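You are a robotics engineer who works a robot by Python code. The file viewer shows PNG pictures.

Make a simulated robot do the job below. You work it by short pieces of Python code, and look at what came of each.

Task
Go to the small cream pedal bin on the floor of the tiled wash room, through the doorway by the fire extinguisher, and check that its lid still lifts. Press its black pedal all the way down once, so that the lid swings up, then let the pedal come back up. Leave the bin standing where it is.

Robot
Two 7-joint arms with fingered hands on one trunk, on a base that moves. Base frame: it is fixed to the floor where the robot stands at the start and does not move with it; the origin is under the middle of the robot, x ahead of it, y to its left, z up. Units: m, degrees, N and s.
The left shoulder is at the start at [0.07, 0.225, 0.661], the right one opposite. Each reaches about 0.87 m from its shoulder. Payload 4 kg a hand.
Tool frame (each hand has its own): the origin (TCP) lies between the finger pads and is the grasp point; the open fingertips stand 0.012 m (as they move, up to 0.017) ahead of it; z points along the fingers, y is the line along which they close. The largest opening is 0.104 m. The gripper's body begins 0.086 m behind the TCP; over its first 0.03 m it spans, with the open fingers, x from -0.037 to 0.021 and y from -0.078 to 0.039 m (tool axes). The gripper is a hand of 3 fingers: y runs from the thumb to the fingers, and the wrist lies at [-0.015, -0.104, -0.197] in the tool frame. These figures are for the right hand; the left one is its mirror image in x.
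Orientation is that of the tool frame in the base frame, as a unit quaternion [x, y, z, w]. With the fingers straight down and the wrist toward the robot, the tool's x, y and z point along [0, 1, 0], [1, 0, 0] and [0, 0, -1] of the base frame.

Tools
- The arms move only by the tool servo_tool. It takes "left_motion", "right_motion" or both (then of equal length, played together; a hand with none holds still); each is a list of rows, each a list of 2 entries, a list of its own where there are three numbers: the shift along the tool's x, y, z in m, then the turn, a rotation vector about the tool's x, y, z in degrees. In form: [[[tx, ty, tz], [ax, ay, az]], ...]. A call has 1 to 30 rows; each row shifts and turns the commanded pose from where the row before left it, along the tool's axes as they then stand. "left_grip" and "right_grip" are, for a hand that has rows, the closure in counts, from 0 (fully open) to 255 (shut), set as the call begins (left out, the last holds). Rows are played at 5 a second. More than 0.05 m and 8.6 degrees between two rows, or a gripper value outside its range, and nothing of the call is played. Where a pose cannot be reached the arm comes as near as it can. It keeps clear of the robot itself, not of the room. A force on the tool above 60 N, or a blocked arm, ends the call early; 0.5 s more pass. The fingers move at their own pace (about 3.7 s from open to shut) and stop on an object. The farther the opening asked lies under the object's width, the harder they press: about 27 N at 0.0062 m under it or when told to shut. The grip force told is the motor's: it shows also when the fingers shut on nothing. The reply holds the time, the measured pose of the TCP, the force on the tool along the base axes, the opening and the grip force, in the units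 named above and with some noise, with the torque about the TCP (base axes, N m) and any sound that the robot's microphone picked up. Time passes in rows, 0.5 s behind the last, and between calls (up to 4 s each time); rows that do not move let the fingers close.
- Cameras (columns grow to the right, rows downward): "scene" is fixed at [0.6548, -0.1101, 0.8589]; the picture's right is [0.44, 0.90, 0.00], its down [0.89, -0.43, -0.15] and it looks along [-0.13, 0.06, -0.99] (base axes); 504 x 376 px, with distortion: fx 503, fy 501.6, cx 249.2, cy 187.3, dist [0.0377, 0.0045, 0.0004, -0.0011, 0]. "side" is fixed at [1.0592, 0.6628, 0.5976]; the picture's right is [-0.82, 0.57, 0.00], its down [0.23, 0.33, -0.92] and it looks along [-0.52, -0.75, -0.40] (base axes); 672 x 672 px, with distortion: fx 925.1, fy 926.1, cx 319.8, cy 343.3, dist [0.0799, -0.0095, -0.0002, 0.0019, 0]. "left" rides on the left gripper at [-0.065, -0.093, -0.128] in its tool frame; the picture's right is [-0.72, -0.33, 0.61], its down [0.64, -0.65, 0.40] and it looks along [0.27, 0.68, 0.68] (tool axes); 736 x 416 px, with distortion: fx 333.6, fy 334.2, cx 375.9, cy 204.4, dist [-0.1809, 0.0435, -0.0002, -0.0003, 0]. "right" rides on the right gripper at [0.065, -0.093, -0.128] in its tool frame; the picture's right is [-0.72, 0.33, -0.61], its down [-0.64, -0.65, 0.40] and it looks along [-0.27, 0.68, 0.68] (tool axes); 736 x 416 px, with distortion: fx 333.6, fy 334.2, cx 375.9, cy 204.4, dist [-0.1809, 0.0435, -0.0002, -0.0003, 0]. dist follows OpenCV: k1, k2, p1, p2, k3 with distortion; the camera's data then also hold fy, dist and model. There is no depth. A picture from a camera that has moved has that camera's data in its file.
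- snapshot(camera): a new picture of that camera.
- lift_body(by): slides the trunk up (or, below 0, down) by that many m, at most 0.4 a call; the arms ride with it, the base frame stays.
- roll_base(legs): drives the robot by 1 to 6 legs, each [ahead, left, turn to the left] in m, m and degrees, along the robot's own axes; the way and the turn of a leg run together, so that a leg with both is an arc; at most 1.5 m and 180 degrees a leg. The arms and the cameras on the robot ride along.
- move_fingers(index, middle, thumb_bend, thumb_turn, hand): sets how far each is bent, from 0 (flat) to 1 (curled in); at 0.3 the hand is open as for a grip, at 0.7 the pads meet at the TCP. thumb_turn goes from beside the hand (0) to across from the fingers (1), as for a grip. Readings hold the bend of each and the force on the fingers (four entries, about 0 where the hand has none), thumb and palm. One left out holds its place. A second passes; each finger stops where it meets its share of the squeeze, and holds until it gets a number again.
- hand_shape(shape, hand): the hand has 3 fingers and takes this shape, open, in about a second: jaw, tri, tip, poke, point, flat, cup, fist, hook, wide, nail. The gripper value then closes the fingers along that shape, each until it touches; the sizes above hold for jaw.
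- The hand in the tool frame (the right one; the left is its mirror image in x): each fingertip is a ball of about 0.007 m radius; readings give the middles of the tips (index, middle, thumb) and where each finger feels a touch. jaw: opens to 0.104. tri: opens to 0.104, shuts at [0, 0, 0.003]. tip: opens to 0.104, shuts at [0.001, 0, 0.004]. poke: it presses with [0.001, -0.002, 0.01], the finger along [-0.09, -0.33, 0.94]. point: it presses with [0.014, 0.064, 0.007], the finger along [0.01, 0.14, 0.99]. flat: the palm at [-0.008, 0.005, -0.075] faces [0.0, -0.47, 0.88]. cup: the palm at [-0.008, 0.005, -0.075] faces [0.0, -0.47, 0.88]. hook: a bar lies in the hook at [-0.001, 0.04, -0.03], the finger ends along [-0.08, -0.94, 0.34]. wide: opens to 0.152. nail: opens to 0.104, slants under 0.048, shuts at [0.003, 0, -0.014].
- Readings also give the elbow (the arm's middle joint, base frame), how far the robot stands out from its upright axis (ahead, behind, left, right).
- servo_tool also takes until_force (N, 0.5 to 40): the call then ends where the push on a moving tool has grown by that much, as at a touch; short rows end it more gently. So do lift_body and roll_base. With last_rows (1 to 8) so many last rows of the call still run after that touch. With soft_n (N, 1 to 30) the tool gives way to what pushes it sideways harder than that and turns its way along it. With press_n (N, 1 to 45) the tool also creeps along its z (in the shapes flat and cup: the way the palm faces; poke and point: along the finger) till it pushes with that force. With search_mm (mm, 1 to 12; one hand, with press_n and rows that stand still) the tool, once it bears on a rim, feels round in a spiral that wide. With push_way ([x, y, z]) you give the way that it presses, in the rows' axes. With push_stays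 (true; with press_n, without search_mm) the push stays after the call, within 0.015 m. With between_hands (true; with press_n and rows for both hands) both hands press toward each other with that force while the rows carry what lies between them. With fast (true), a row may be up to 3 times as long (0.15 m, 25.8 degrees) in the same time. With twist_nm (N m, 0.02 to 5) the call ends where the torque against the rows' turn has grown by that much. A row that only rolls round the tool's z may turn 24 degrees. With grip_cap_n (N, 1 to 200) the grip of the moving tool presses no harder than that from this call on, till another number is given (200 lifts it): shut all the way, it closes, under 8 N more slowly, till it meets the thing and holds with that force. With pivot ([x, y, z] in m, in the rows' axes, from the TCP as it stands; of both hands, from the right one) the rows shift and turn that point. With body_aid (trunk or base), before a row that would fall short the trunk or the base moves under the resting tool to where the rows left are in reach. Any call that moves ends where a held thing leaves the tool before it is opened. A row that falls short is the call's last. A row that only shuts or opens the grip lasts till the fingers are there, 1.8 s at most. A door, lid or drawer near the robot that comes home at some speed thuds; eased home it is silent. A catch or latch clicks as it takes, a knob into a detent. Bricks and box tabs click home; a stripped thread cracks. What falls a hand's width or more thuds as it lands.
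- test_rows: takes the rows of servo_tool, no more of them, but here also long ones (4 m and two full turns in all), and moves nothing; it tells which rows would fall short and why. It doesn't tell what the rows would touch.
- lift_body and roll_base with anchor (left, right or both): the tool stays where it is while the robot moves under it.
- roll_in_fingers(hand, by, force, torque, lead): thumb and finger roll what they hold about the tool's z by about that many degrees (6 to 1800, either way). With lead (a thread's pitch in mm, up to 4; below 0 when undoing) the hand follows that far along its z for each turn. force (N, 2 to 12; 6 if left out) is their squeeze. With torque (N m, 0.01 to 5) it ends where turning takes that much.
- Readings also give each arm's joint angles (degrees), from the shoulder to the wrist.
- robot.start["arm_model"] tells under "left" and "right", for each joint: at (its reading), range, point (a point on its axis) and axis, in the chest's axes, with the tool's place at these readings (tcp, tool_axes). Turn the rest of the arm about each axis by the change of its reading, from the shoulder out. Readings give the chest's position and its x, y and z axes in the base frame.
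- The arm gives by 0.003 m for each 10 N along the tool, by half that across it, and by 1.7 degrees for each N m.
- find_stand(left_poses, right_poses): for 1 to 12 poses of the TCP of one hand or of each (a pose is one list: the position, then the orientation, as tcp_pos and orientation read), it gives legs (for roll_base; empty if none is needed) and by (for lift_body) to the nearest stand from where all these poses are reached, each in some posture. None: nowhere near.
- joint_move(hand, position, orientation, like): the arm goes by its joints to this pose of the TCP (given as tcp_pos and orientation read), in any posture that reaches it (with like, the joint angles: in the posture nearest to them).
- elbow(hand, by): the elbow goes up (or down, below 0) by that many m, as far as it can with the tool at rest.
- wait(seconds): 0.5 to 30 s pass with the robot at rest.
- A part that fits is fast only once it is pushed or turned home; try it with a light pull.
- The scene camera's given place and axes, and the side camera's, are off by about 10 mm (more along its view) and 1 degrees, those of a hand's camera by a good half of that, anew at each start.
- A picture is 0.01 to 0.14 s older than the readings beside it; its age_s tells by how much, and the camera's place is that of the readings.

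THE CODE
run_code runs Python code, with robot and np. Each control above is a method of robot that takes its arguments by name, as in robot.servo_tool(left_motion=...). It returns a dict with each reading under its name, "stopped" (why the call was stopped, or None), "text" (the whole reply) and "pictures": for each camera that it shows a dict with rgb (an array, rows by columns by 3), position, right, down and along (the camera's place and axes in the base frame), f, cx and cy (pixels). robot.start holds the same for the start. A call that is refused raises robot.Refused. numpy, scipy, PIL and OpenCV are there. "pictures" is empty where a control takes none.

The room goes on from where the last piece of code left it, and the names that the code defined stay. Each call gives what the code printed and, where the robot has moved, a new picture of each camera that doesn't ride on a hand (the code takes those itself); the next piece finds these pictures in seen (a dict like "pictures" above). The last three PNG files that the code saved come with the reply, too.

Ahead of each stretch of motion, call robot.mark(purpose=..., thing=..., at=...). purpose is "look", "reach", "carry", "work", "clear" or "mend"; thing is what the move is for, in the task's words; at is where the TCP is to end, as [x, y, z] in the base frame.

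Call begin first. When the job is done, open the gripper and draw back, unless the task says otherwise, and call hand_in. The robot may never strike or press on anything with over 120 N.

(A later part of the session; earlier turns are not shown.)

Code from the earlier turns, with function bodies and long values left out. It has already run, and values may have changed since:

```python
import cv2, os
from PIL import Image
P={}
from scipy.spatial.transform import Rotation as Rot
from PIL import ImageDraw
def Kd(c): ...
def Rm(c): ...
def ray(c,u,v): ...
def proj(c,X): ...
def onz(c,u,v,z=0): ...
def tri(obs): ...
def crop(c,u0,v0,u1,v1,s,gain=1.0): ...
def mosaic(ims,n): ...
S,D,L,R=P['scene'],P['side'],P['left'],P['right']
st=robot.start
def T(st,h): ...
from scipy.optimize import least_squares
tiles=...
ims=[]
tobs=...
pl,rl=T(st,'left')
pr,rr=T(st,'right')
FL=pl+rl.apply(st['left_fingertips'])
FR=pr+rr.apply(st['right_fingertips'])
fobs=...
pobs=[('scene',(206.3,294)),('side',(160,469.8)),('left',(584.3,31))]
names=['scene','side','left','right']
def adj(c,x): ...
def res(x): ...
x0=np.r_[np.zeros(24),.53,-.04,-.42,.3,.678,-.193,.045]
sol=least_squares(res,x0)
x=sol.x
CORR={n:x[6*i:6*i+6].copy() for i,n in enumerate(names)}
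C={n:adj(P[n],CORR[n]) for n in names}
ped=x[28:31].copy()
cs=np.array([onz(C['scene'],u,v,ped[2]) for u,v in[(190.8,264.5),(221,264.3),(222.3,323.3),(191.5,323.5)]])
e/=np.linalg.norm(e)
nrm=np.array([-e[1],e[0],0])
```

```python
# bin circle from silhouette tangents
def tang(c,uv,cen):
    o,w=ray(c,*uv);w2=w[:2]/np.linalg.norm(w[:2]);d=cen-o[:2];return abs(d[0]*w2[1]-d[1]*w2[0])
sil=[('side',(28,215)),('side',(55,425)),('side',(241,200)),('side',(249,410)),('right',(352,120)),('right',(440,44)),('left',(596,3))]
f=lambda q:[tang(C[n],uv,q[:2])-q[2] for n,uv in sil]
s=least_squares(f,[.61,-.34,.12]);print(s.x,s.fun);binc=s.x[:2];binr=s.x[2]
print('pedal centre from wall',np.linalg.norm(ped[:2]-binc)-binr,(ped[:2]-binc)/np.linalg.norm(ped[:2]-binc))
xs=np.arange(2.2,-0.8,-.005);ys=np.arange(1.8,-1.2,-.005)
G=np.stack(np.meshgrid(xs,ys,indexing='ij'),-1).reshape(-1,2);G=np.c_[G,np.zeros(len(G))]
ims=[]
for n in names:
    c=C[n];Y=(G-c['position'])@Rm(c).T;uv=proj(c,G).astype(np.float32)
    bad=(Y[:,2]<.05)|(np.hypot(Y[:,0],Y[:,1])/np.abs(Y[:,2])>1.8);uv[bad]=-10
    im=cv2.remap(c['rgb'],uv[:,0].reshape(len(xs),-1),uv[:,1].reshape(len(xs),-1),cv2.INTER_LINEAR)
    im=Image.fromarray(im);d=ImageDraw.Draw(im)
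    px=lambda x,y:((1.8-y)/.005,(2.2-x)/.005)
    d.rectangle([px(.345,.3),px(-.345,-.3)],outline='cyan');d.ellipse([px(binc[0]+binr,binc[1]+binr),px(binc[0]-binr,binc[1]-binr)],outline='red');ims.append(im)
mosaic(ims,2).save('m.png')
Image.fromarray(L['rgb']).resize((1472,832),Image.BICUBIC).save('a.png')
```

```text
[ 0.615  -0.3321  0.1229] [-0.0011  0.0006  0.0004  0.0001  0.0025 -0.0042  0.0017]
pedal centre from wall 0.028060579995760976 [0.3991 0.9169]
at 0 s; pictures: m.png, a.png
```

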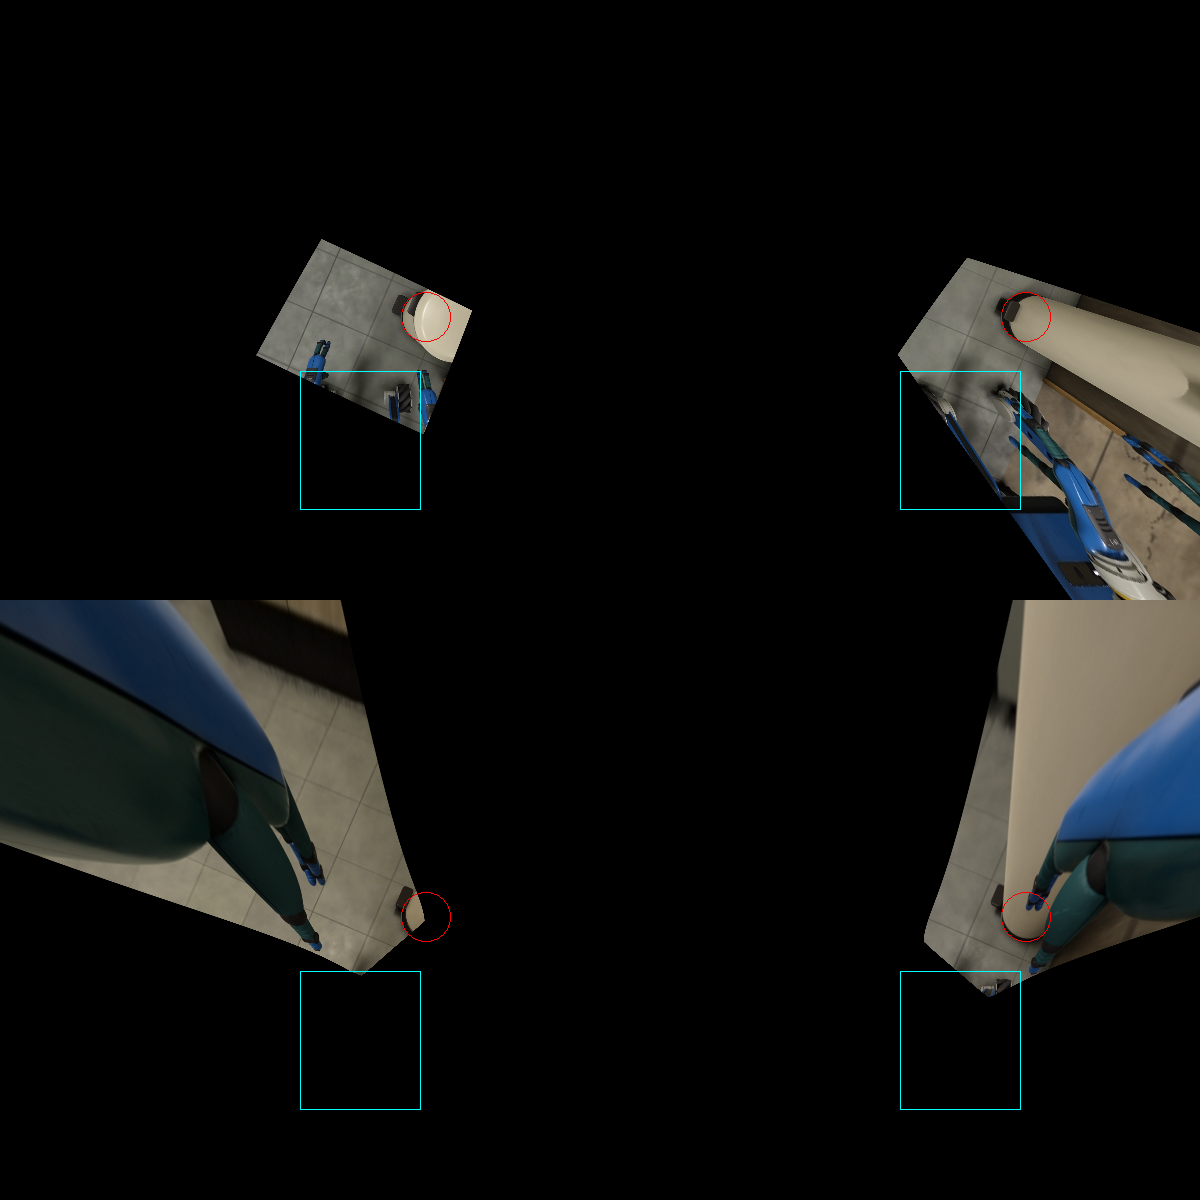

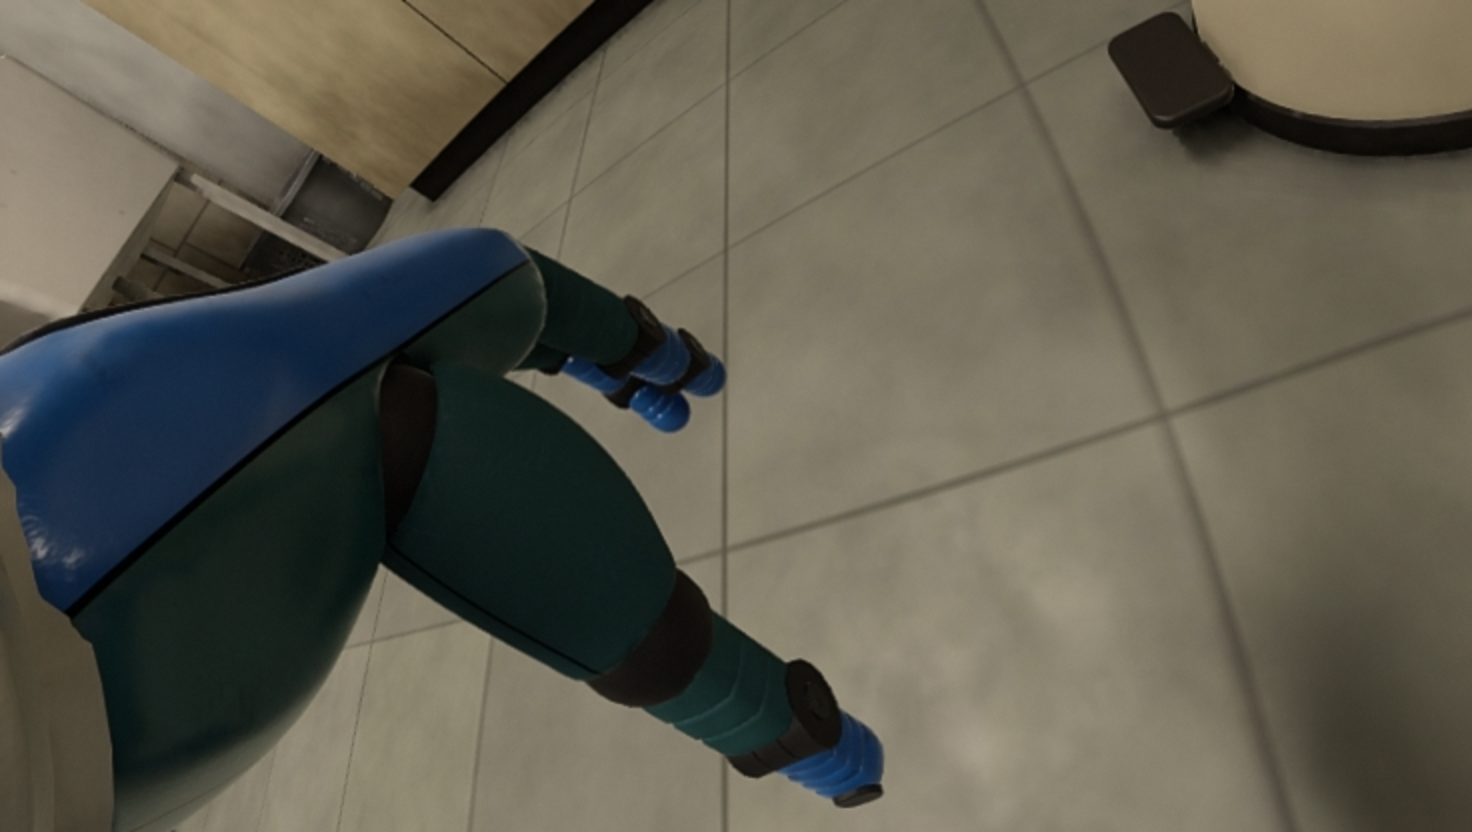

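```python
AM=st['arm_model']
def fk(h,q,base=(0,0,0),cz=.6605):
    m=AM[h];Rr=np.eye(3);t=np.zeros(3);pts=[]
    for i in range(7):
        p=np.array(m['point'][i]);a=np.array(m['axis'][i]);pts.append(Rr@p+t)
        Ri=Rot.from_rotvec(a/np.linalg.norm(a)*np.radians(q[i]-m['at'][i])).as_matrix()
        t=t+Rr@(p-Ri@p);Rr=Rr@Ri
    pts.append(Rr@np.array(m['tcp'])+t)
    B=Rot.from_euler('z',base[2],degrees=True).as_matrix()
    return np.array(pts)@B.T+[base[0],base[1],cz],B@Rr@np.array(m['tool_axes']).T
def ik(h,p,r,q0,base,cz):
    rg=np.array(AM[h]['range'])
    def f(q):
        pts,Rt=fk(h,q,base,cz)
        return np.r_[(pts[-1]-p)*1000,(Rot.from_matrix(Rt)*r.inv()).as_rotvec()*300,(q-q0)*.02]
    s=least_squares(f,np.clip(q0,rg[:,0]+1,rg[:,1]-1),bounds=(rg[:,0],rg[:,1]));return s.x,np.linalg.norm(s.fun[:6])
Rdown=Rot.from_quat([.70711,.70711,0,0])
nrm=np.array([.3995,.9167,0]);e=np.array([.9167,-.3995,0])
def ori(yaw,pitch,lean):
    # pitch>0: wrist more upright; lean>0: top of hand away from the bin
    return Rot.from_rotvec(-e*np.radians(lean))*Rot.from_euler('z',yaw,degrees=True)*Rot.from_euler('y',pitch,degrees=True)*Rdown
def clear(pts):
    out=[]
    for a,b in((1,3),(3,5),(5,6),(6,7)):
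        X=np.linspace(pts[a],pts[b],20);out.append((np.linalg.norm(X[:,:2]-binc,axis=1)-binr).min())
    return np.array(out)
tgt=ped+nrm*.008
q0=np.array(st['right_joint angles'])
for base in[(0,0,0),(.12,.2,0),(.16,.24,0),(.16,.24,-15),(.2,.3,-20)]:
  for o in[(-35,10,15),(-45,8,14)]:
    r=ori(*o)
    for cz in(.66,.6):
        q,err=ik('right',np.r_[tgt[:2],.02],r,q0,base,cz);pts,_=fk('right',q,base,cz)
        print(base,o,cz,q.round(0),round(err,1),'elb',pts[3].round(2),clear(pts).round(3))
r=ori(-35,10,15);print(r.as_matrix(),r.apply([-.09,-.33,.94]))
print(robot.find_stand(right_poses=[list(np.r_[tgt[:2],z,r.as_quat()]) for z in(.1,.015)])['text'])
```

```text
(0, 0, 0) (-35, 10, 15) 0.66 [ 52.   3. -75.  11.  33. -47.  78.] 62.9 elb [ 0.33 -0.17  0.46] [0.202 0.085 0.059 0.016]
(0, 0, 0) (-35, 10, 15) 0.6 [ 56.   3. -66.  11.  29. -53.  73.] 30.8 elb [ 0.35 -0.17  0.42] [0.192 0.089 0.066 0.025]
(0, 0, 0) (-45, 8, 14) 0.66 [ 52.   2. -75.  11.  30. -50.  90.] 66.1 elb [ 0.33 -0.17  0.46] [0.206 0.094 0.065 0.015]
(0, 0, 0) (-45, 8, 14) 0.6 [ 56.   2. -67.  11.  27. -56.  85.] 34.0 elb [ 0.34 -0.16  0.42] [0.196 0.098 0.073 0.023]
(0.12, 0.2, 0) (-35, 10, 15) 0.66 [ 28.  23. -30.  39.  -0. -51.  60.] 0.0 elb [ 0.37 -0.12  0.41] [0.202 0.1   0.078 0.036]
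(0.12, 0.2, 0) (-35, 10, 15) 0.6 [ 22.  29. -27.  60.   3. -65.  57.] 0.0 elb [ 0.34 -0.16  0.35] [0.202 0.094 0.078 0.036]
(0.12, 0.2, 0) (-45, 8, 14) 0.66 [ 28.  21. -29.  38.  -6. -54.  73.] 0.0 elb [ 0.37 -0.11  0.41] [0.206 0.111 0.086 0.036]
(0.12, 0.2, 0) (-45, 8, 14) 0.6 [ 22.  27. -27.  60.  -3. -68.  68.] 0.0 elb [ 0.34 -0.15  0.34] [0.208 0.106 0.086 0.036]
(0.16, 0.24, 0) (-35, 10, 15) 0.66 [ 19.  29. -28.  51.   1. -53.  59.] 0.0 elb [ 0.37 -0.12  0.4 ] [0.207 0.1   0.078 0.036]
(0.16, 0.24, 0) (-35, 10, 15) 0.6 [ 15.  34. -25.  68.   5. -64.  56.] 0.0 elb [ 0.34 -0.15  0.35] [0.207 0.096 0.078 0.036]
(0.16, 0.24, 0) (-45, 8, 14) 0.66 [ 19.  27. -27.  50.  -5. -56.  71.] 0.0 elb [ 0.36 -0.11  0.39] [0.213 0.111 0.086 0.036]
(0.16, 0.24, 0) (-45, 8, 14) 0.6 [ 14.  32. -24.  68.  -1. -67.  67.] 0.0 elb [ 0.34 -0.14  0.34] [0.214 0.107 0.086 0.036]
(0.16, 0.24, -15) (-35, 10, 15) 0.66 [ 40.  10. -35.  20.  -2. -41.  55.] 0.1 elb [ 0.39 -0.07  0.43] [0.223 0.101 0.078 0.036]
(0.16, 0.24, -15) (-35, 10, 15) 0.6 [ 31.  20. -33.  52.   1. -60.  51.] 0.0 elb [ 0.34 -0.12  0.35] [0.227 0.1   0.078 0.036]
(0.16, 0.24, -15) (-45, 8, 14) 0.66 [ 40.   9. -36.  19.  -8. -44.  70.] 0.2 elb [ 0.39 -0.06  0.43] [0.227 0.113 0.086 0.036]
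(0.16, 0.24, -15) (-45, 8, 14) 0.6 [ 30.  18. -32.  52.  -5. -63.  63.] 0.0 elb [ 0.34 -0.11  0.35] [0.232 0.111 0.086 0.036]
(0.2, 0.3, -20) (-35, 10, 15) 0.66 [ 39.  12. -34.  21.  -0. -37.  49.] 0.1 elb [ 0.4  -0.04  0.43] [0.243 0.101 0.078 0.036]
(0.2, 0.3, -20) (-35, 10, 15) 0.6 [ 30.  22. -33.  52.   3. -56.  45.] 0.0 elb [ 0.34 -0.08  0.35] [0.248 0.101 0.078 0.036]
(0.2, 0.3, -20) (-45, 8, 14) 0.66 [ 38.  12. -35.  22.  -7. -40.  64.] 0.1 elb [ 0.4  -0.03  0.43] [0.248 0.113 0.086 0.036]
(0.2, 0.3, -20) (-45, 8, 14) 0.6 [ 29.  20. -32.  52.  -3. -59.  57.] 0.0 elb [ 0.34 -0.07  0.35] [0.254 0.113 0.086 0.036]
[[ 0.5602  0.7914 -0.2445]
 [ 0.7885 -0.6    -0.1351]
 [-0.2537 -0.1171 -0.9602]] [-0.5415 -0.     -0.8411]
legs: [[0.3, 0.075, 0.0]]
by: 0.0
at 0 s; pictures: scene, side
```

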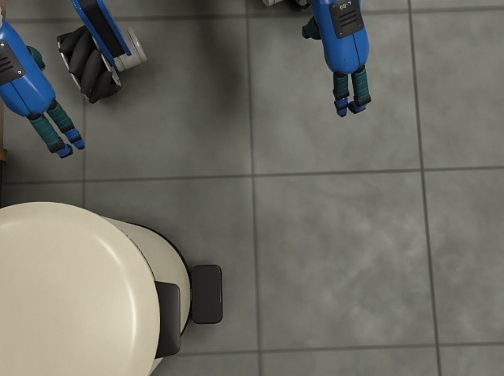

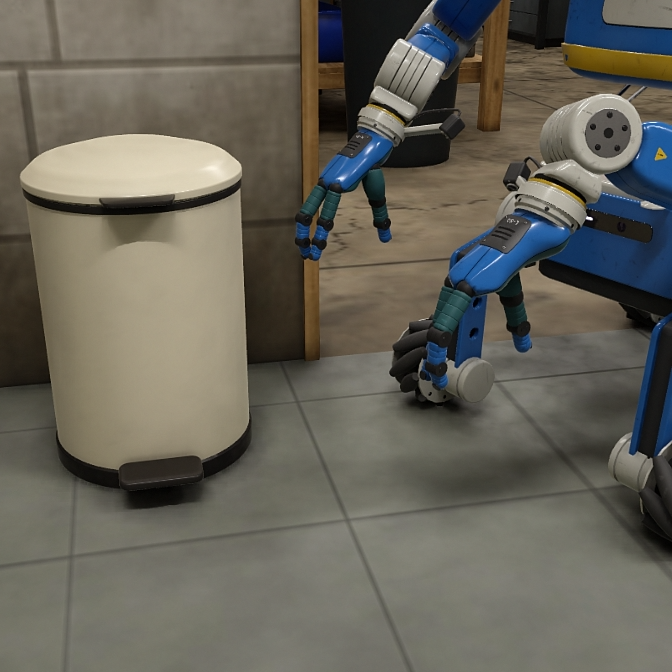

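```python
RT=ori(-42,-13,7);print(RT.as_matrix(),RT.apply([-.09,-.33,.94]))
base=(.15,.22,0)
for z in(.08,.015):
    q,err=ik('right',np.r_[tgt[:2],z],RT,q0,base,.66);pts,_=fk('right',q,base,.66);print(q.round(),err,pts[3:],clear(pts))
box=np.array([[a,b,c] for a in(-.028,.023) for b in(-.055,.041) for c in(-.129,-.03)])
X=np.r_[tgt[:2],.03]+RT.apply(box);print(np.c_[box,np.linalg.norm(X[:,:2]-binc,axis=1)-binr,X[:,2]])
assert err<1 and q[3]>35
robot.mark(purpose='reach',thing='the small cream pedal bin',at=[0.516,-0.025,0.244])
r=robot.roll_base(legs=[[.15,.22,0]]);print(r['text'])
```

```text
[[ 0.6663  0.736   0.1199]
 [ 0.7367 -0.6247 -0.2589]
 [-0.1156  0.2609 -0.9584]] [-0.1901 -0.1035 -0.9766]
[  7.  30. -27.  74. -26. -57.  84.] 0.015694255380057406 [[ 0.2863 -0.1507  0.3822]
 [ 0.3737 -0.1407  0.3218]
 [ 0.5678 -0.0811  0.2435]
 [ 0.5975 -0.1132  0.21  ]
 [ 0.6784 -0.1864  0.08  ]] [0.2525 0.1321 0.0967 0.0361]
[ 13.  25. -33.  54. -33. -49.  97.] 0.02925741069806982 [[ 0.3192 -0.1228  0.378 ]
 [ 0.3924 -0.123   0.3003]
 [ 0.5678 -0.0811  0.1786]
 [ 0.5975 -0.1132  0.1451]
 [ 0.6784 -0.1864  0.015 ]] [0.2394 0.1325 0.0967 0.0361]
[[-0.028  -0.055  -0.129   0.0703  0.1425]
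 [-0.028  -0.055  -0.03    0.0444  0.0476]
 [-0.028   0.041  -0.129   0.0227  0.1676]
 [-0.028   0.041  -0.03    0.0059  0.0727]
 [ 0.023  -0.055  -0.129   0.1087  0.1366]
 [ 0.023  -0.055  -0.03    0.0848  0.0417]
 [ 0.023   0.041  -0.129   0.0715  0.1617]
 [ 0.023   0.041  -0.03    0.0562  0.0668]]
time_s: 2.0
left_tcp_pos: [0.6195, 0.318, 0.2369]
left_orientation: [0.708, 0.706, 0.0, 0.0]
left_ft_force: [-0.2, 0.1, 0.4]
left_wrist_torque: [0.0, 0.02, 0.0]
left_gripper_width: 0.1036
left_finger_force: 0.0
left_shape: jaw
left_bend: [0.3, 0.3, 0.3, 0.97]
left_finger forces: [0.0, 0.1, 0.0, 0.0, 0.0, 0.0]
left_fingertips: [[-0.0053, 0.058, 0.0032], [0.0107, 0.0588, 0.0041], [0.0003, -0.0587, 0.0022]]
left_joint angles: [0.6, 10.6, -27.4, 116.2, -8.4, -79.4, 29.8]
left_elbow: [0.2455, 0.4895, 0.3451]
right_tcp_pos: [0.5155, -0.0252, 0.2435]
right_orientation: [0.707, 0.707, -0.001, 0.0]
right_ft_force: [0.7, 0.1, -0.3]
right_wrist_torque: [-0.01, -0.03, 0.01]
right_gripper_width: 0.1035
right_finger_force: 0.0
right_shape: jaw
right_bend: [0.3, 0.3, 0.3, 0.97]
right_finger forces: [0.0, 0.0, 0.0, 0.0, 0.0, 0.1]
right_fingertips: [[0.0053, 0.0576, 0.0033], [-0.0102, 0.0586, 0.0035], [0.0001, -0.0591, 0.0026]]
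right_joint angles: [-15.8, 52.1, -25.1, 135.4, 8.8, -65.3, 49.3]
right_elbow: [0.1651, -0.2476, 0.4562]
trunk travel left (down, up): [-0.076, 0.864]
robot x, y, heading: [0.1461, 0.2214, 0.0]
stands out: [0.546, 0.329, 0.336, 0.549]
chest position: [0.1507, 0.2203, 0.6614]
chest axes: [[1.0, -0.0007, -0.0012], [0.0007, 1.0, 0.0006], [0.0012, -0.0006, 1.0]]
at 2 s; pictures: scene, side
```

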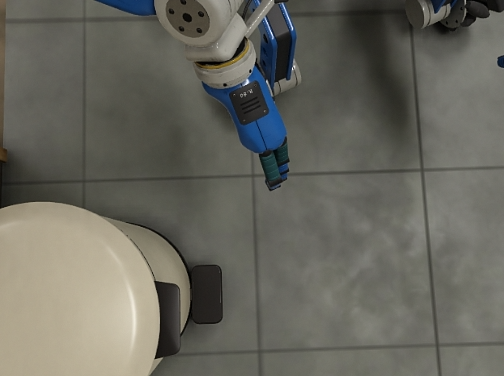

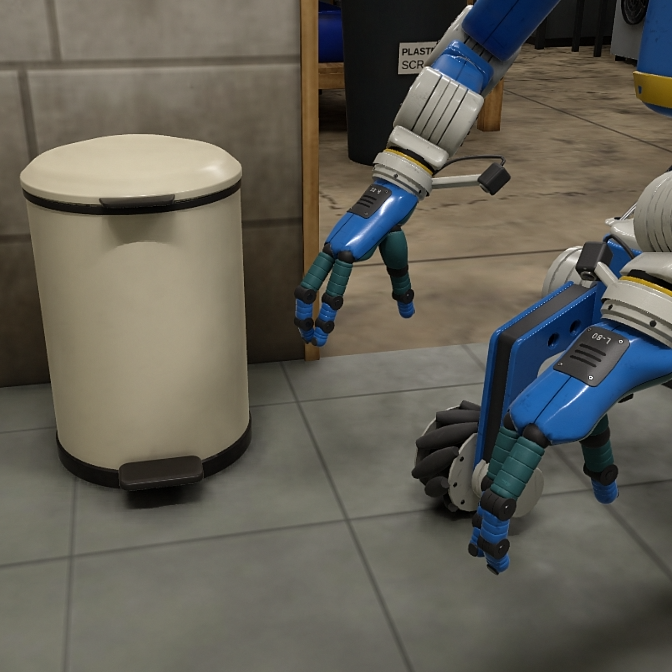

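```python
last=r
tgt=ped+nrm*.009
for o in[(-42,-13,7),(-32,-13,12),(-35,-15,14),(-30,-15,10)]:
    Rr=ori(*o);X=np.r_[tgt[:2],.03]+Rr.apply(box)
    q,err=ik('right',np.r_[tgt[:2],.015],Rr,q0,base,.66);pts,_=fk('right',q,base,.66)
    print(o,(np.linalg.norm(X[:,:2]-binc,axis=1)-binr).round(3),Rr.apply([-.09,-.33,.94]),q.round(),clear(pts))
RT=ori(-32,-14,11)
def rows_to(p0,r0,poses):
    rows=[]
    for p,r_ in poses:
        rows.append([r0.inv().apply(p-p0).tolist(),np.degrees((r0.inv()*r_).as_rotvec()).tolist()]);p0,r0=p,r_
    return rows
def bez(p0,pc,p1,r0,r1,n):
    out=[];dv=(r0.inv()*r1).as_rotvec()
    for k in range(1,n+1):
        t=k/n;s=t*t*(3-2*t)
        out.append(((1-s)**2*p0+2*s*(1-s)*pc+s*s*p1,r0*Rot.from_rotvec(dv*s)))
    return out
p0,r0=T(last,'right');p1=np.r_[tgt[:2],.068];pc=np.array([.655,-.15,.16])
poses=bez(p0,pc,p1,r0,RT,13);rows=rows_to(p0,r0,poses)
print([round(np.linalg.norm(a),3) for a,b in rows],[round(np.linalg.norm(b),1) for a,b in rows])
print([round(float((np.linalg.norm((p+r_.apply(box))[:,:2]-binc,axis=1)-binr).min()),3) for p,r_ in poses])
print(robot.test_rows(right_motion=rows+rows_to(p1,RT,[(p1-[0,0,.055],RT)]))['text'])
```

```text
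(-42, -13, 7) [0.071 0.045 0.024 0.007 0.11  0.086 0.073 0.057] [-0.1901 -0.1035 -0.9766] [ 13.  25. -33.  54. -33. -49.  97.] [0.2394 0.1333 0.0976 0.0371]
(-32, -13, 12) [0.066 0.036 0.037 0.016 0.108 0.08  0.086 0.066] [-0.2227 -0.2052 -0.9534] [ 12.  27. -34.  56. -34. -44.  89.] [0.2395 0.1264 0.0926 0.0371]
(-35, -15, 14) [0.076 0.039 0.042 0.016 0.116 0.082 0.091 0.066] [-0.2086 -0.2487 -0.9462] [ 14.  26. -38.  53. -37. -49.  95.] [0.2355 0.14   0.1033 0.0371]
(-30, -15, 10) [0.061 0.033 0.032 0.016 0.104 0.077 0.083 0.066] [-0.1788 -0.1972 -0.9642] [ 10.  28. -33.  56. -37. -41.  91.] [0.2445 0.1213 0.0877 0.0371]
[np.float64(0.007), np.float64(0.019), np.float64(0.027), np.float64(0.033), np.float64(0.035), np.float64(0.035), np.float64(0.033), np.float64(0.03), np.float64(0.025), np.float64(0.021), np.float64(0.015), np.float64(0.01), np.float64(0.003)] [np.float64(0.6), np.float64(1.7), np.float64(2.6), np.float64(3.3), np.float64(3.7), np.float64(4.0), np.float64(4.1), np.float64(4.0), np.float64(3.7), np.float64(3.3), np.float64(2.6), np.float64(1.7), np.float64(0.6)]
[0.157, 0.143, 0.124, 0.102, 0.08, 0.061, 0.046, 0.035, 0.027, 0.022, 0.018, 0.016, 0.015]
every row is in reach
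right fingertips at the last pose, as now bent (base frame): [[0.731, -0.208, 0.023], [0.723, -0.223, 0.026], [0.629, -0.157, -0.005]]
at 2 s; pictures: scene, side
```

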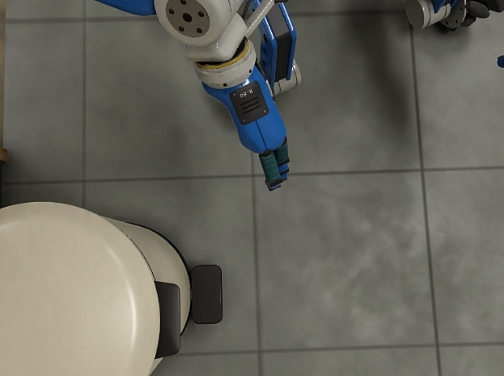

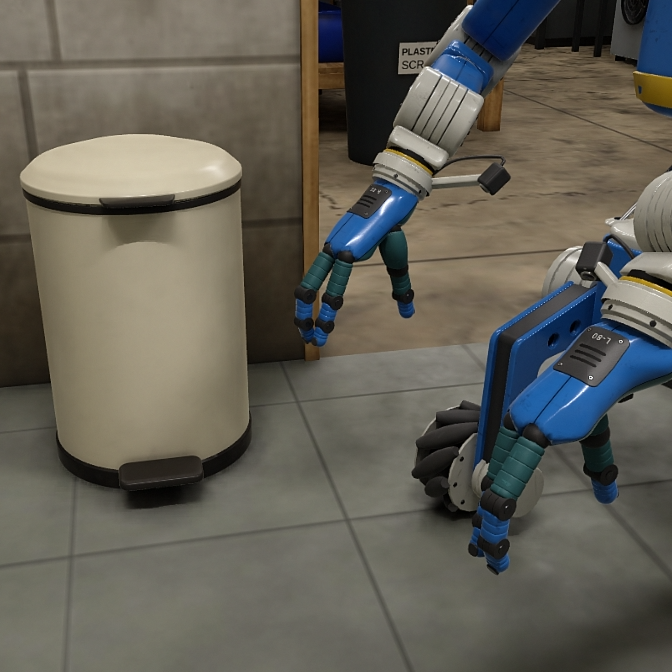

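```python
def show(r,h='right'):
    print('t',r['time_s'],'stopped',r['stopped'])
    for l in r['text'].split('\n'):
        if not l.startswith('left_') and not l.startswith(('time_s','chest axes','stands')): print('  ',l)
robot.mark(purpose='reach',thing='the black pedal of the bin',at=p1.tolist())
r=robot.hand_shape(shape='poke',hand='right');show(r)
r=robot.servo_tool(right_motion=rows);show(r);last=r
Q={c:robot.snapshot(camera=c)['pictures'][c] for c in names}
mosaic([crop(Q['scene'],150,220,270,340,6,1.5),crop(Q['side'],100,380,240,520,5,1.5)],2).save('m.png')
Image.fromarray(np.vstack([Q['left']['rgb'],Q['right']['rgb']])).save('hands.png')
```

```text
t 3.6 stopped None
   right_tcp_pos: [0.5153, -0.0248, 0.2435]
   right_orientation: [0.707, 0.707, 0.0, -0.001]
   right_ft_force: [1.0, 0.5, -0.3]
   right_wrist_torque: [0.0, 0.03, 0.0]
   right_gripper_width: 0.0
   right_finger_force: 0.0
   right_shape: poke
   right_bend: [0.68, 0.92, 1.0, 0.95]
   right_finger forces: [0.0, 0.0, 0.0, 0.0, 0.1, 0.0]
   right_fingertips: [[0.0019, 0.0065, 0.0049], [-0.0098, -0.0027, -0.0454], [0.0097, 0.0024, -0.0388]]
   right_joint angles: [-15.8, 52.1, -25.1, 135.4, 8.8, -65.2, 49.3]
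   right_elbow: [0.1637, -0.2464, 0.4583]
   trunk travel left (down, up): [-0.076, 0.864]
   robot x, y, heading: [0.1459, 0.2216, 0.0]
   chest position: [0.1505, 0.2202, 0.6614]
t 6.7 stopped None
   right_tcp_pos: [0.6784, -0.1857, 0.0661]
   right_orientation: [0.857, 0.489, -0.015, 0.164]
   right_ft_force: [0.2, 1.0, 0.7]
   right_wrist_torque: [0.01, -0.02, -0.02]
   right_gripper_width: 0.0
   right_finger_force: 0.0
   right_shape: poke
   right_bend: [0.71, 0.93, 1.0, 1.0]
   right_finger forces: [0.1, 0.0, 0.1, 0.0, 0.0, 0.0]
   right_fingertips: [[0.002, 0.0017, 0.0035], [-0.0092, -0.005, -0.0464], [0.0052, -0.0029, -0.041]]
   right_joint angles: [4.3, 26.1, -21.2, 71.6, -31.8, -46.9, 73.2]
   right_elbow: [0.2714, -0.1338, 0.3723]
   right joints allow a turn about the tool's z of: [90.0, -140.0]
   trunk travel left (down, up): [-0.076, 0.864]
   robot x, y, heading: [0.1459, 0.2216, 0.0]
   chest position: [0.1508, 0.2203, 0.6617]
at 7 s; pictures: scene, side, m.png, hands.png
```

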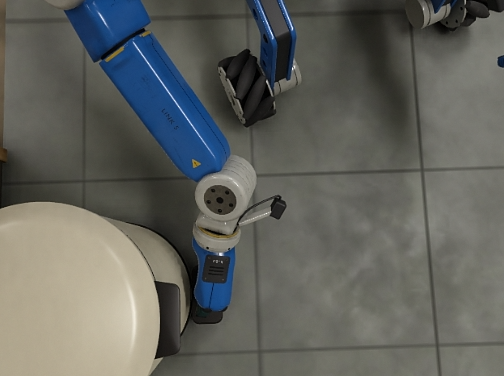

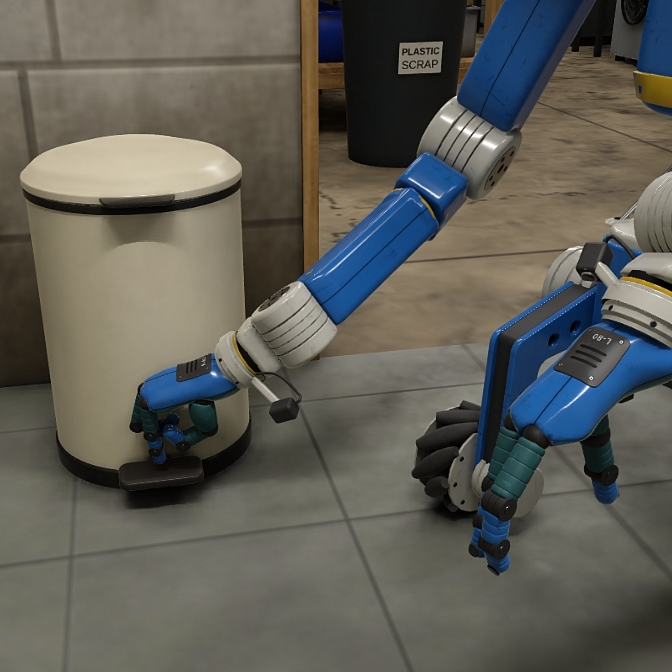

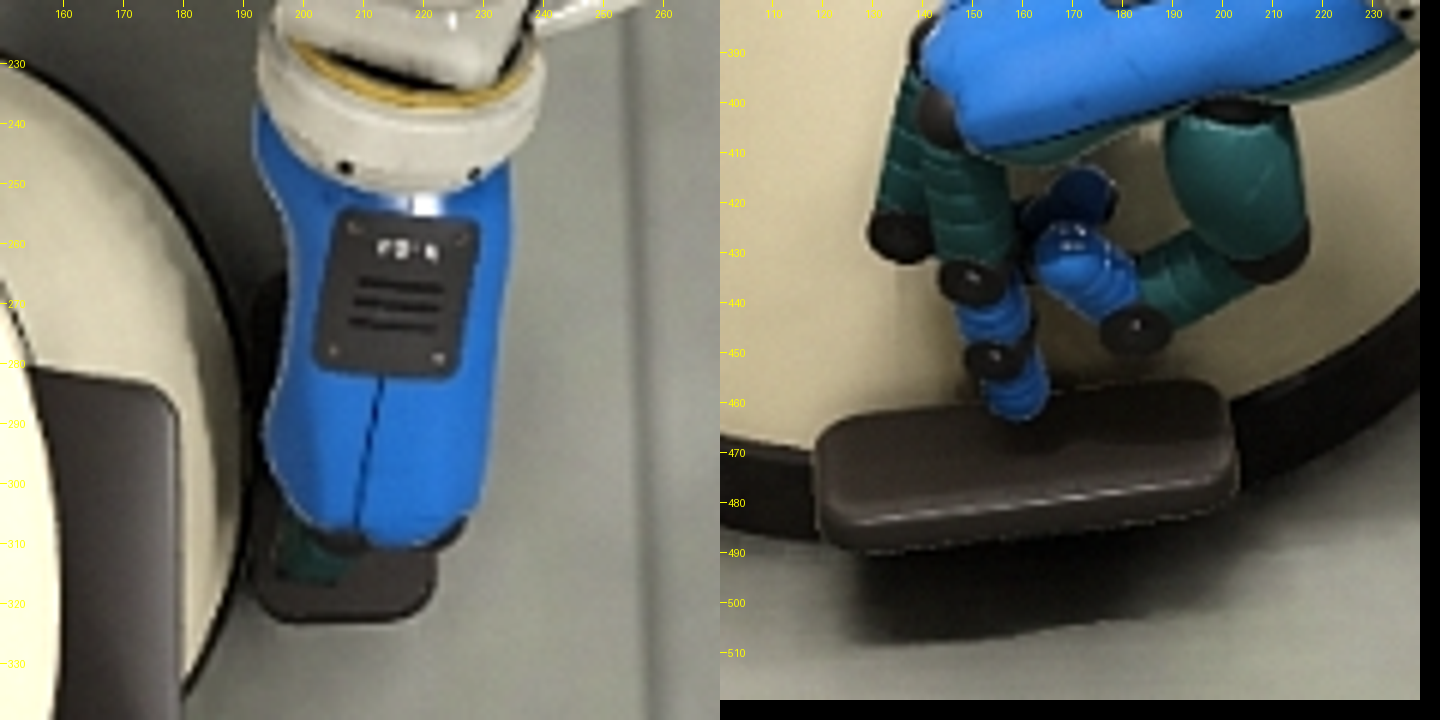

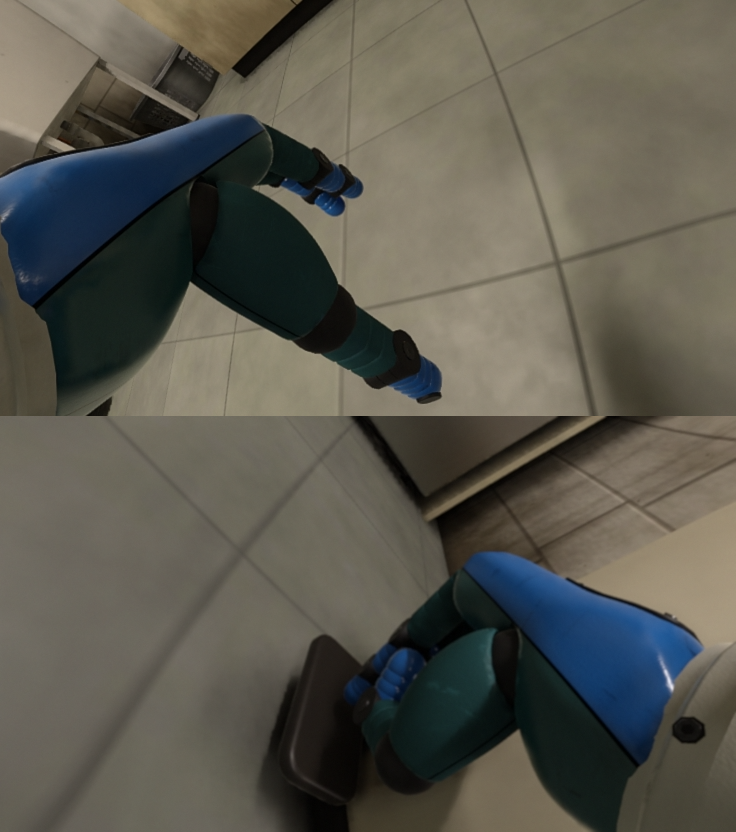

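```python
p,rq=T(last,'right');tip=p+rq.apply(last['right_fingertips'][0]);print('tip rel pedal',(tip-ped)@nrm,(tip-ped)@e,tip[2]-ped[2]-.007)
print('side pred',proj(C['side'],tip),'right',proj(Q['right'],[tip,np.r_[tip[:2],.042]]))
def down(steps): return [[RT.inv().apply([0,0,-s]).tolist(),[0,0,0]] for s in steps]
def pics():
    global Q
    Q={c:robot.snapshot(camera=c)['pictures'][c] for c in ('scene','side','right')}
    mosaic([crop(Q['right'],240,190,460,410,3,1.8),crop(Q['side'],100,390,240,530,5,1.5)],2).save('m.png')
robot.mark(purpose='work',thing='press the black pedal all the way down',at=[float(tgt[0]),float(tgt[1]),0.025])
r=robot.servo_tool(right_motion=down([.004,.004,.004,.003]+[.002]*17),until_force=15);show(r);last=r
pics()
```

```text
tip rel pedal 0.009650135886578214 0.0025136386692025605 0.014269308750615405
side pred [[156.8881 458.3572]] right [[366.5465 268.6606]
 [336.5279 281.9265]]
t 8.8 stopped stopped in row 8 (right hand): the force on the tool changed by as much as was asked; the commanded pose now lies on the row's line, as far along as the tool got
   right_tcp_pos: [0.6802, -0.1855, 0.0548]
   right_orientation: [0.856, 0.49, -0.015, 0.165]
   right_ft_force: [-1.0, 1.0, 3.1]
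   right_wrist_torque: [0.01, -0.03, 0.0]
   right_gripper_width: 0.0
   right_finger_force: 0.1
   right_shape: poke
   right_bend: [0.71, 0.93, 1.0, 1.0]
   right_finger forces: [3.6, 0.0, 0.0, 0.0, 0.0, 0.0]
   right_fingertips: [[0.0021, -0.0008, 0.0022], [-0.0092, -0.005, -0.0464], [0.0052, -0.0029, -0.041]]
   right_touch: [[0.0048, 0.0021, 0.0104], -, -]
   right_joint angles: [5.2, 25.0, -21.1, 68.1, -33.9, -45.0, 75.0]
   right_elbow: [0.2784, -0.1271, 0.3718]
   right joints allow a turn about the tool's z of: [80.0, -130.0]
   trunk travel left (down, up): [-0.076, 0.864]
   robot x, y, heading: [0.1459, 0.2216, 0.0]
   chest position: [0.1504, 0.2206, 0.6616]
   heard: thud
   stopped in row 8 (right hand): the force on the tool changed by as much as was asked; the commanded pose now lies on the row's line, as far along as the tool got
at 9 s; pictures: scene, side, m.png
```

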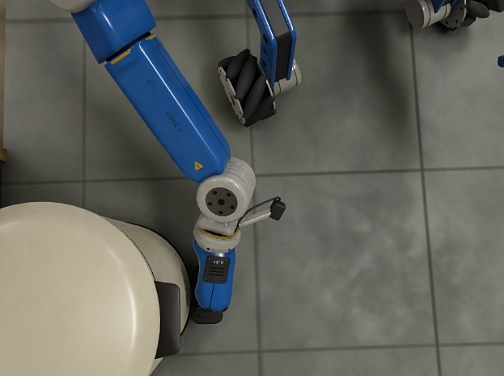

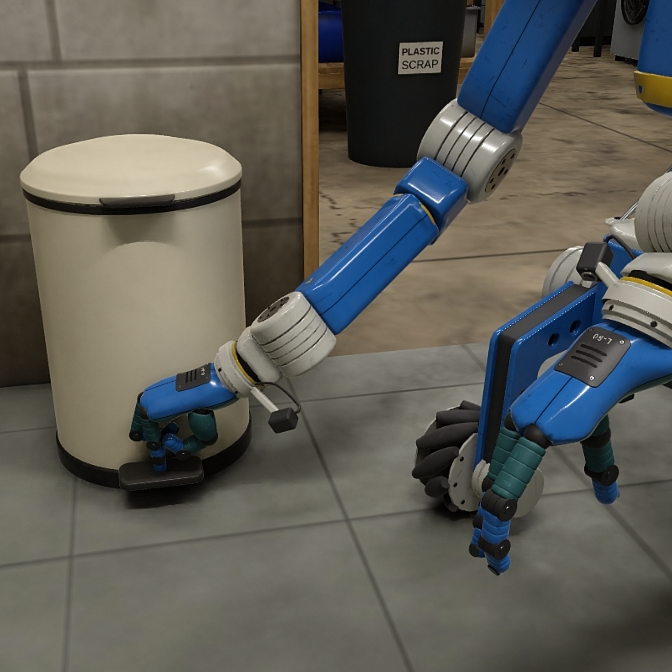

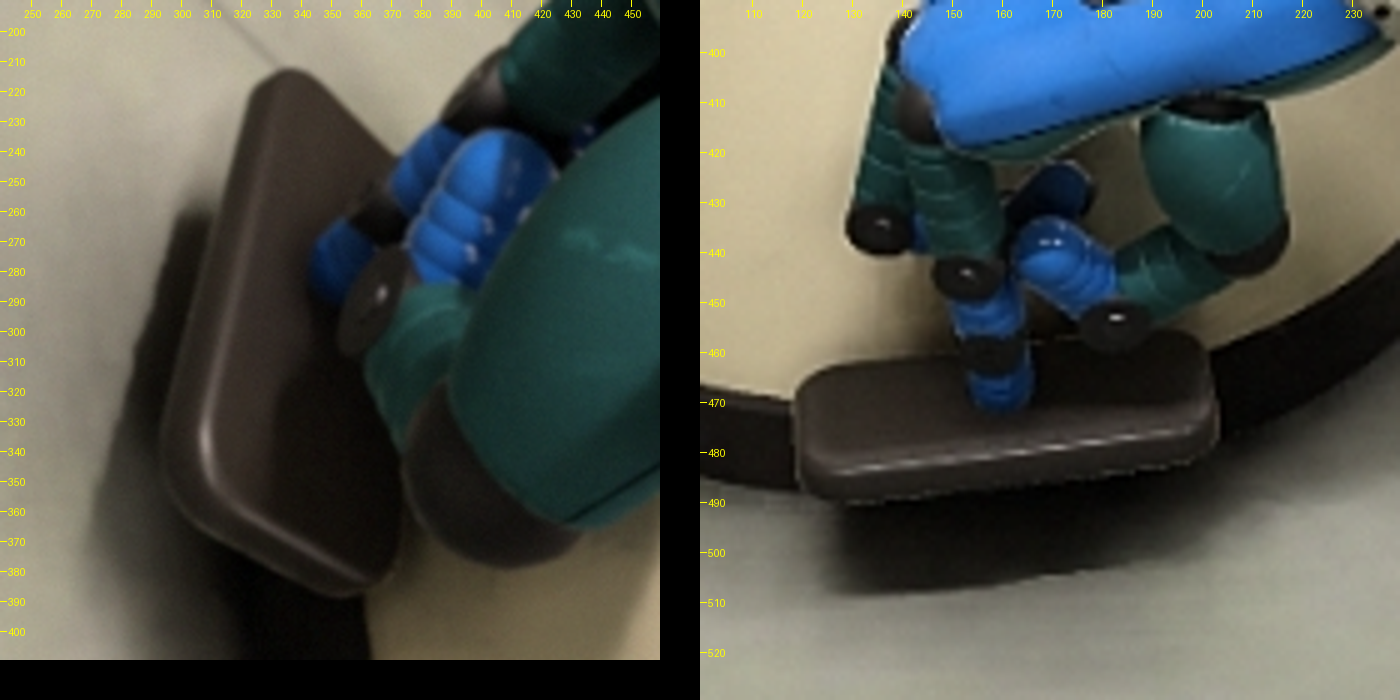

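```python
robot.mark(purpose='work',thing='press the black pedal all the way down',at=[float(tgt[0]),float(tgt[1]),0.03])
r=robot.servo_tool(right_motion=down([.0015,.0015]+[.002]*9));show(r);last=r
pics()
```

```text
t 11.5 stopped None
   right_tcp_pos: [0.6803, -0.184, 0.0386]
   right_orientation: [0.856, 0.49, -0.014, 0.167]
   right_ft_force: [-3.8, 0.2, 11.4]
   right_wrist_torque: [-0.04, -0.03, -0.04]
   right_gripper_width: 0.0
   right_finger_force: 0.0
   right_shape: poke
   right_bend: [0.71, 0.93, 1.0, 1.0]
   right_finger forces: [11.1, 0.0, 0.0, 0.1, 0.0, 0.0]
   right_fingertips: [[0.0013, 0.0014, 0.0024], [-0.0092, -0.005, -0.0464], [0.0052, -0.0029, -0.041]]
   right_touch: [[0.005, 0.0047, 0.0103], -, -]
   right_joint angles: [6.5, 23.3, -21.2, 62.6, -37.8, -42.4, 78.7]
   right_elbow: [0.2845, -0.1176, 0.3658]
   right joints allow a turn about the tool's z of: [70.0, -120.0]
   trunk travel left (down, up): [-0.076, 0.864]
   robot x, y, heading: [0.1459, 0.2216, 0.0]
   chest position: [0.1493, 0.222, 0.6624]
at 12 s; pictures: scene, side, m.png
```

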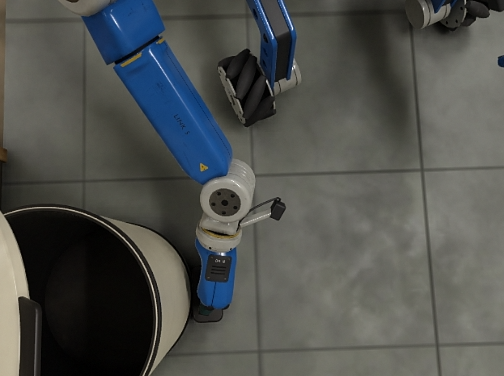

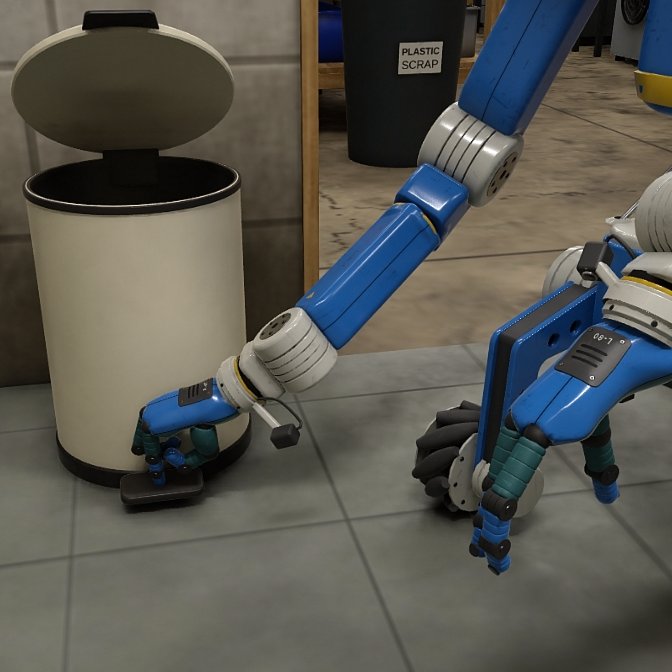

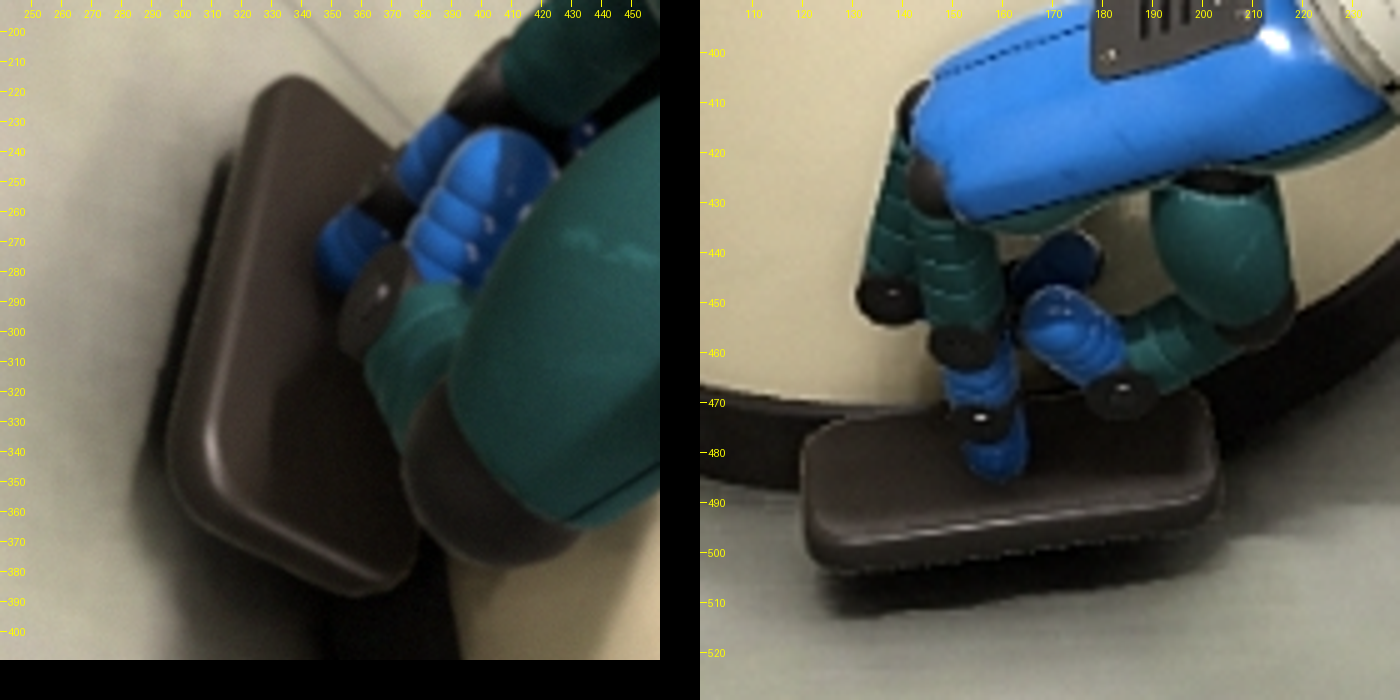

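```python
def onplane(c,u,v):
    o,w=ray(c,u,v);t=((np.r_[binc,0]-o)@e)/(w@e);return o+w*t
A,_=tri([(C['scene'],41,304),(C['side'],154,10)]);print(A,_)
hinge=np.r_[binc,0.355]-nrm*(binr+.005)
print(np.degrees(np.arctan2(A[2]-hinge[2],(A-hinge)@nrm)),np.hypot(A[2]-hinge[2],(A-hinge)@nrm))
Lr=(np.array([.676,-.194,.355])-hinge)@nrm
for a in range(0,95,10): print(a,proj(C['side'],hinge+Lr*(nrm*np.cos(np.radians(a))+[0,0,np.sin(np.radians(a))])))
for z in(.045,.035,.03,.02,.015,.01,0): print(z,proj(C['side'],np.r_[(ped+nrm*.025)[:2],z]))
```

```text
[ 0.6189 -0.2427  0.5335] [0.002078943219842859, 0.0020789432198431174]
40.17256794277258 0.27667329347359365
0 [[137.3727 204.0201]]
10 [[132.9844 155.2579]]
20 [[128.2864 104.7042]]
30 [[123.5366  55.148 ]]
40 [[119.0156   9.4027]]
50 [[114.9895 -30.0367]]
60 [[111.6744 -61.2868]]
70 [[109.2126 -83.2447]]
80 [[107.6645 -95.6059]]
90 [[107.0165 -98.7498]]
0.045 [[160.9587 478.7686]]
0.035 [[161.5741 486.385 ]]
0.03 [[161.8797 490.1729]]
0.02 [[162.4864 497.7087]]
0.015 [[162.7876 501.4569]]
0.01 [[163.0874 505.1919]]
0 [[163.6828 512.6232]]
at 12 s; pictures: none, as the robot has not moved
```

```python
robot.mark(purpose='work',thing='press the black pedal all the way down',at=[float(tgt[0]),float(tgt[1]),0.023])
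r=robot.servo_tool(right_motion=down([.002]*6+[.0015,.0015,.001]));show(r);last=r
pics()
```

```text
t 13.8 stopped None
   right_tcp_pos: [0.6826, -0.1849, 0.0269]
   right_orientation: [0.855, 0.489, -0.012, 0.169]
   right_ft_force: [-1.3, -0.5, 19.0]
   right_wrist_torque: [0.0, -0.11, 0.01]
   right_gripper_width: 0.0
   right_finger_force: 0.0
   right_shape: poke
   right_bend: [0.71, 0.93, 1.0, 1.0]
   right_finger forces: [18.5, 0.1, 0.1, 0.0, 0.0, 0.1]
   right_fingertips: [[0.0013, 0.0014, 0.0024], [-0.0092, -0.005, -0.0464], [0.0052, -0.0029, -0.041]]
   right_touch: [[0.0045, 0.0036, 0.0105], -, -]
   right_joint angles: [8.0, 22.1, -21.3, 57.9, -41.1, -40.2, 82.2]
   right_elbow: [0.2947, -0.1141, 0.3685]
   right joints allow a turn about the tool's z of: [60.0, -110.0]
   trunk travel left (down, up): [-0.076, 0.864]
   robot x, y, heading: [0.1459, 0.2216, 0.0]
   chest position: [0.1485, 0.2221, 0.6618]
at 14 s; pictures: scene, side, m.png
```

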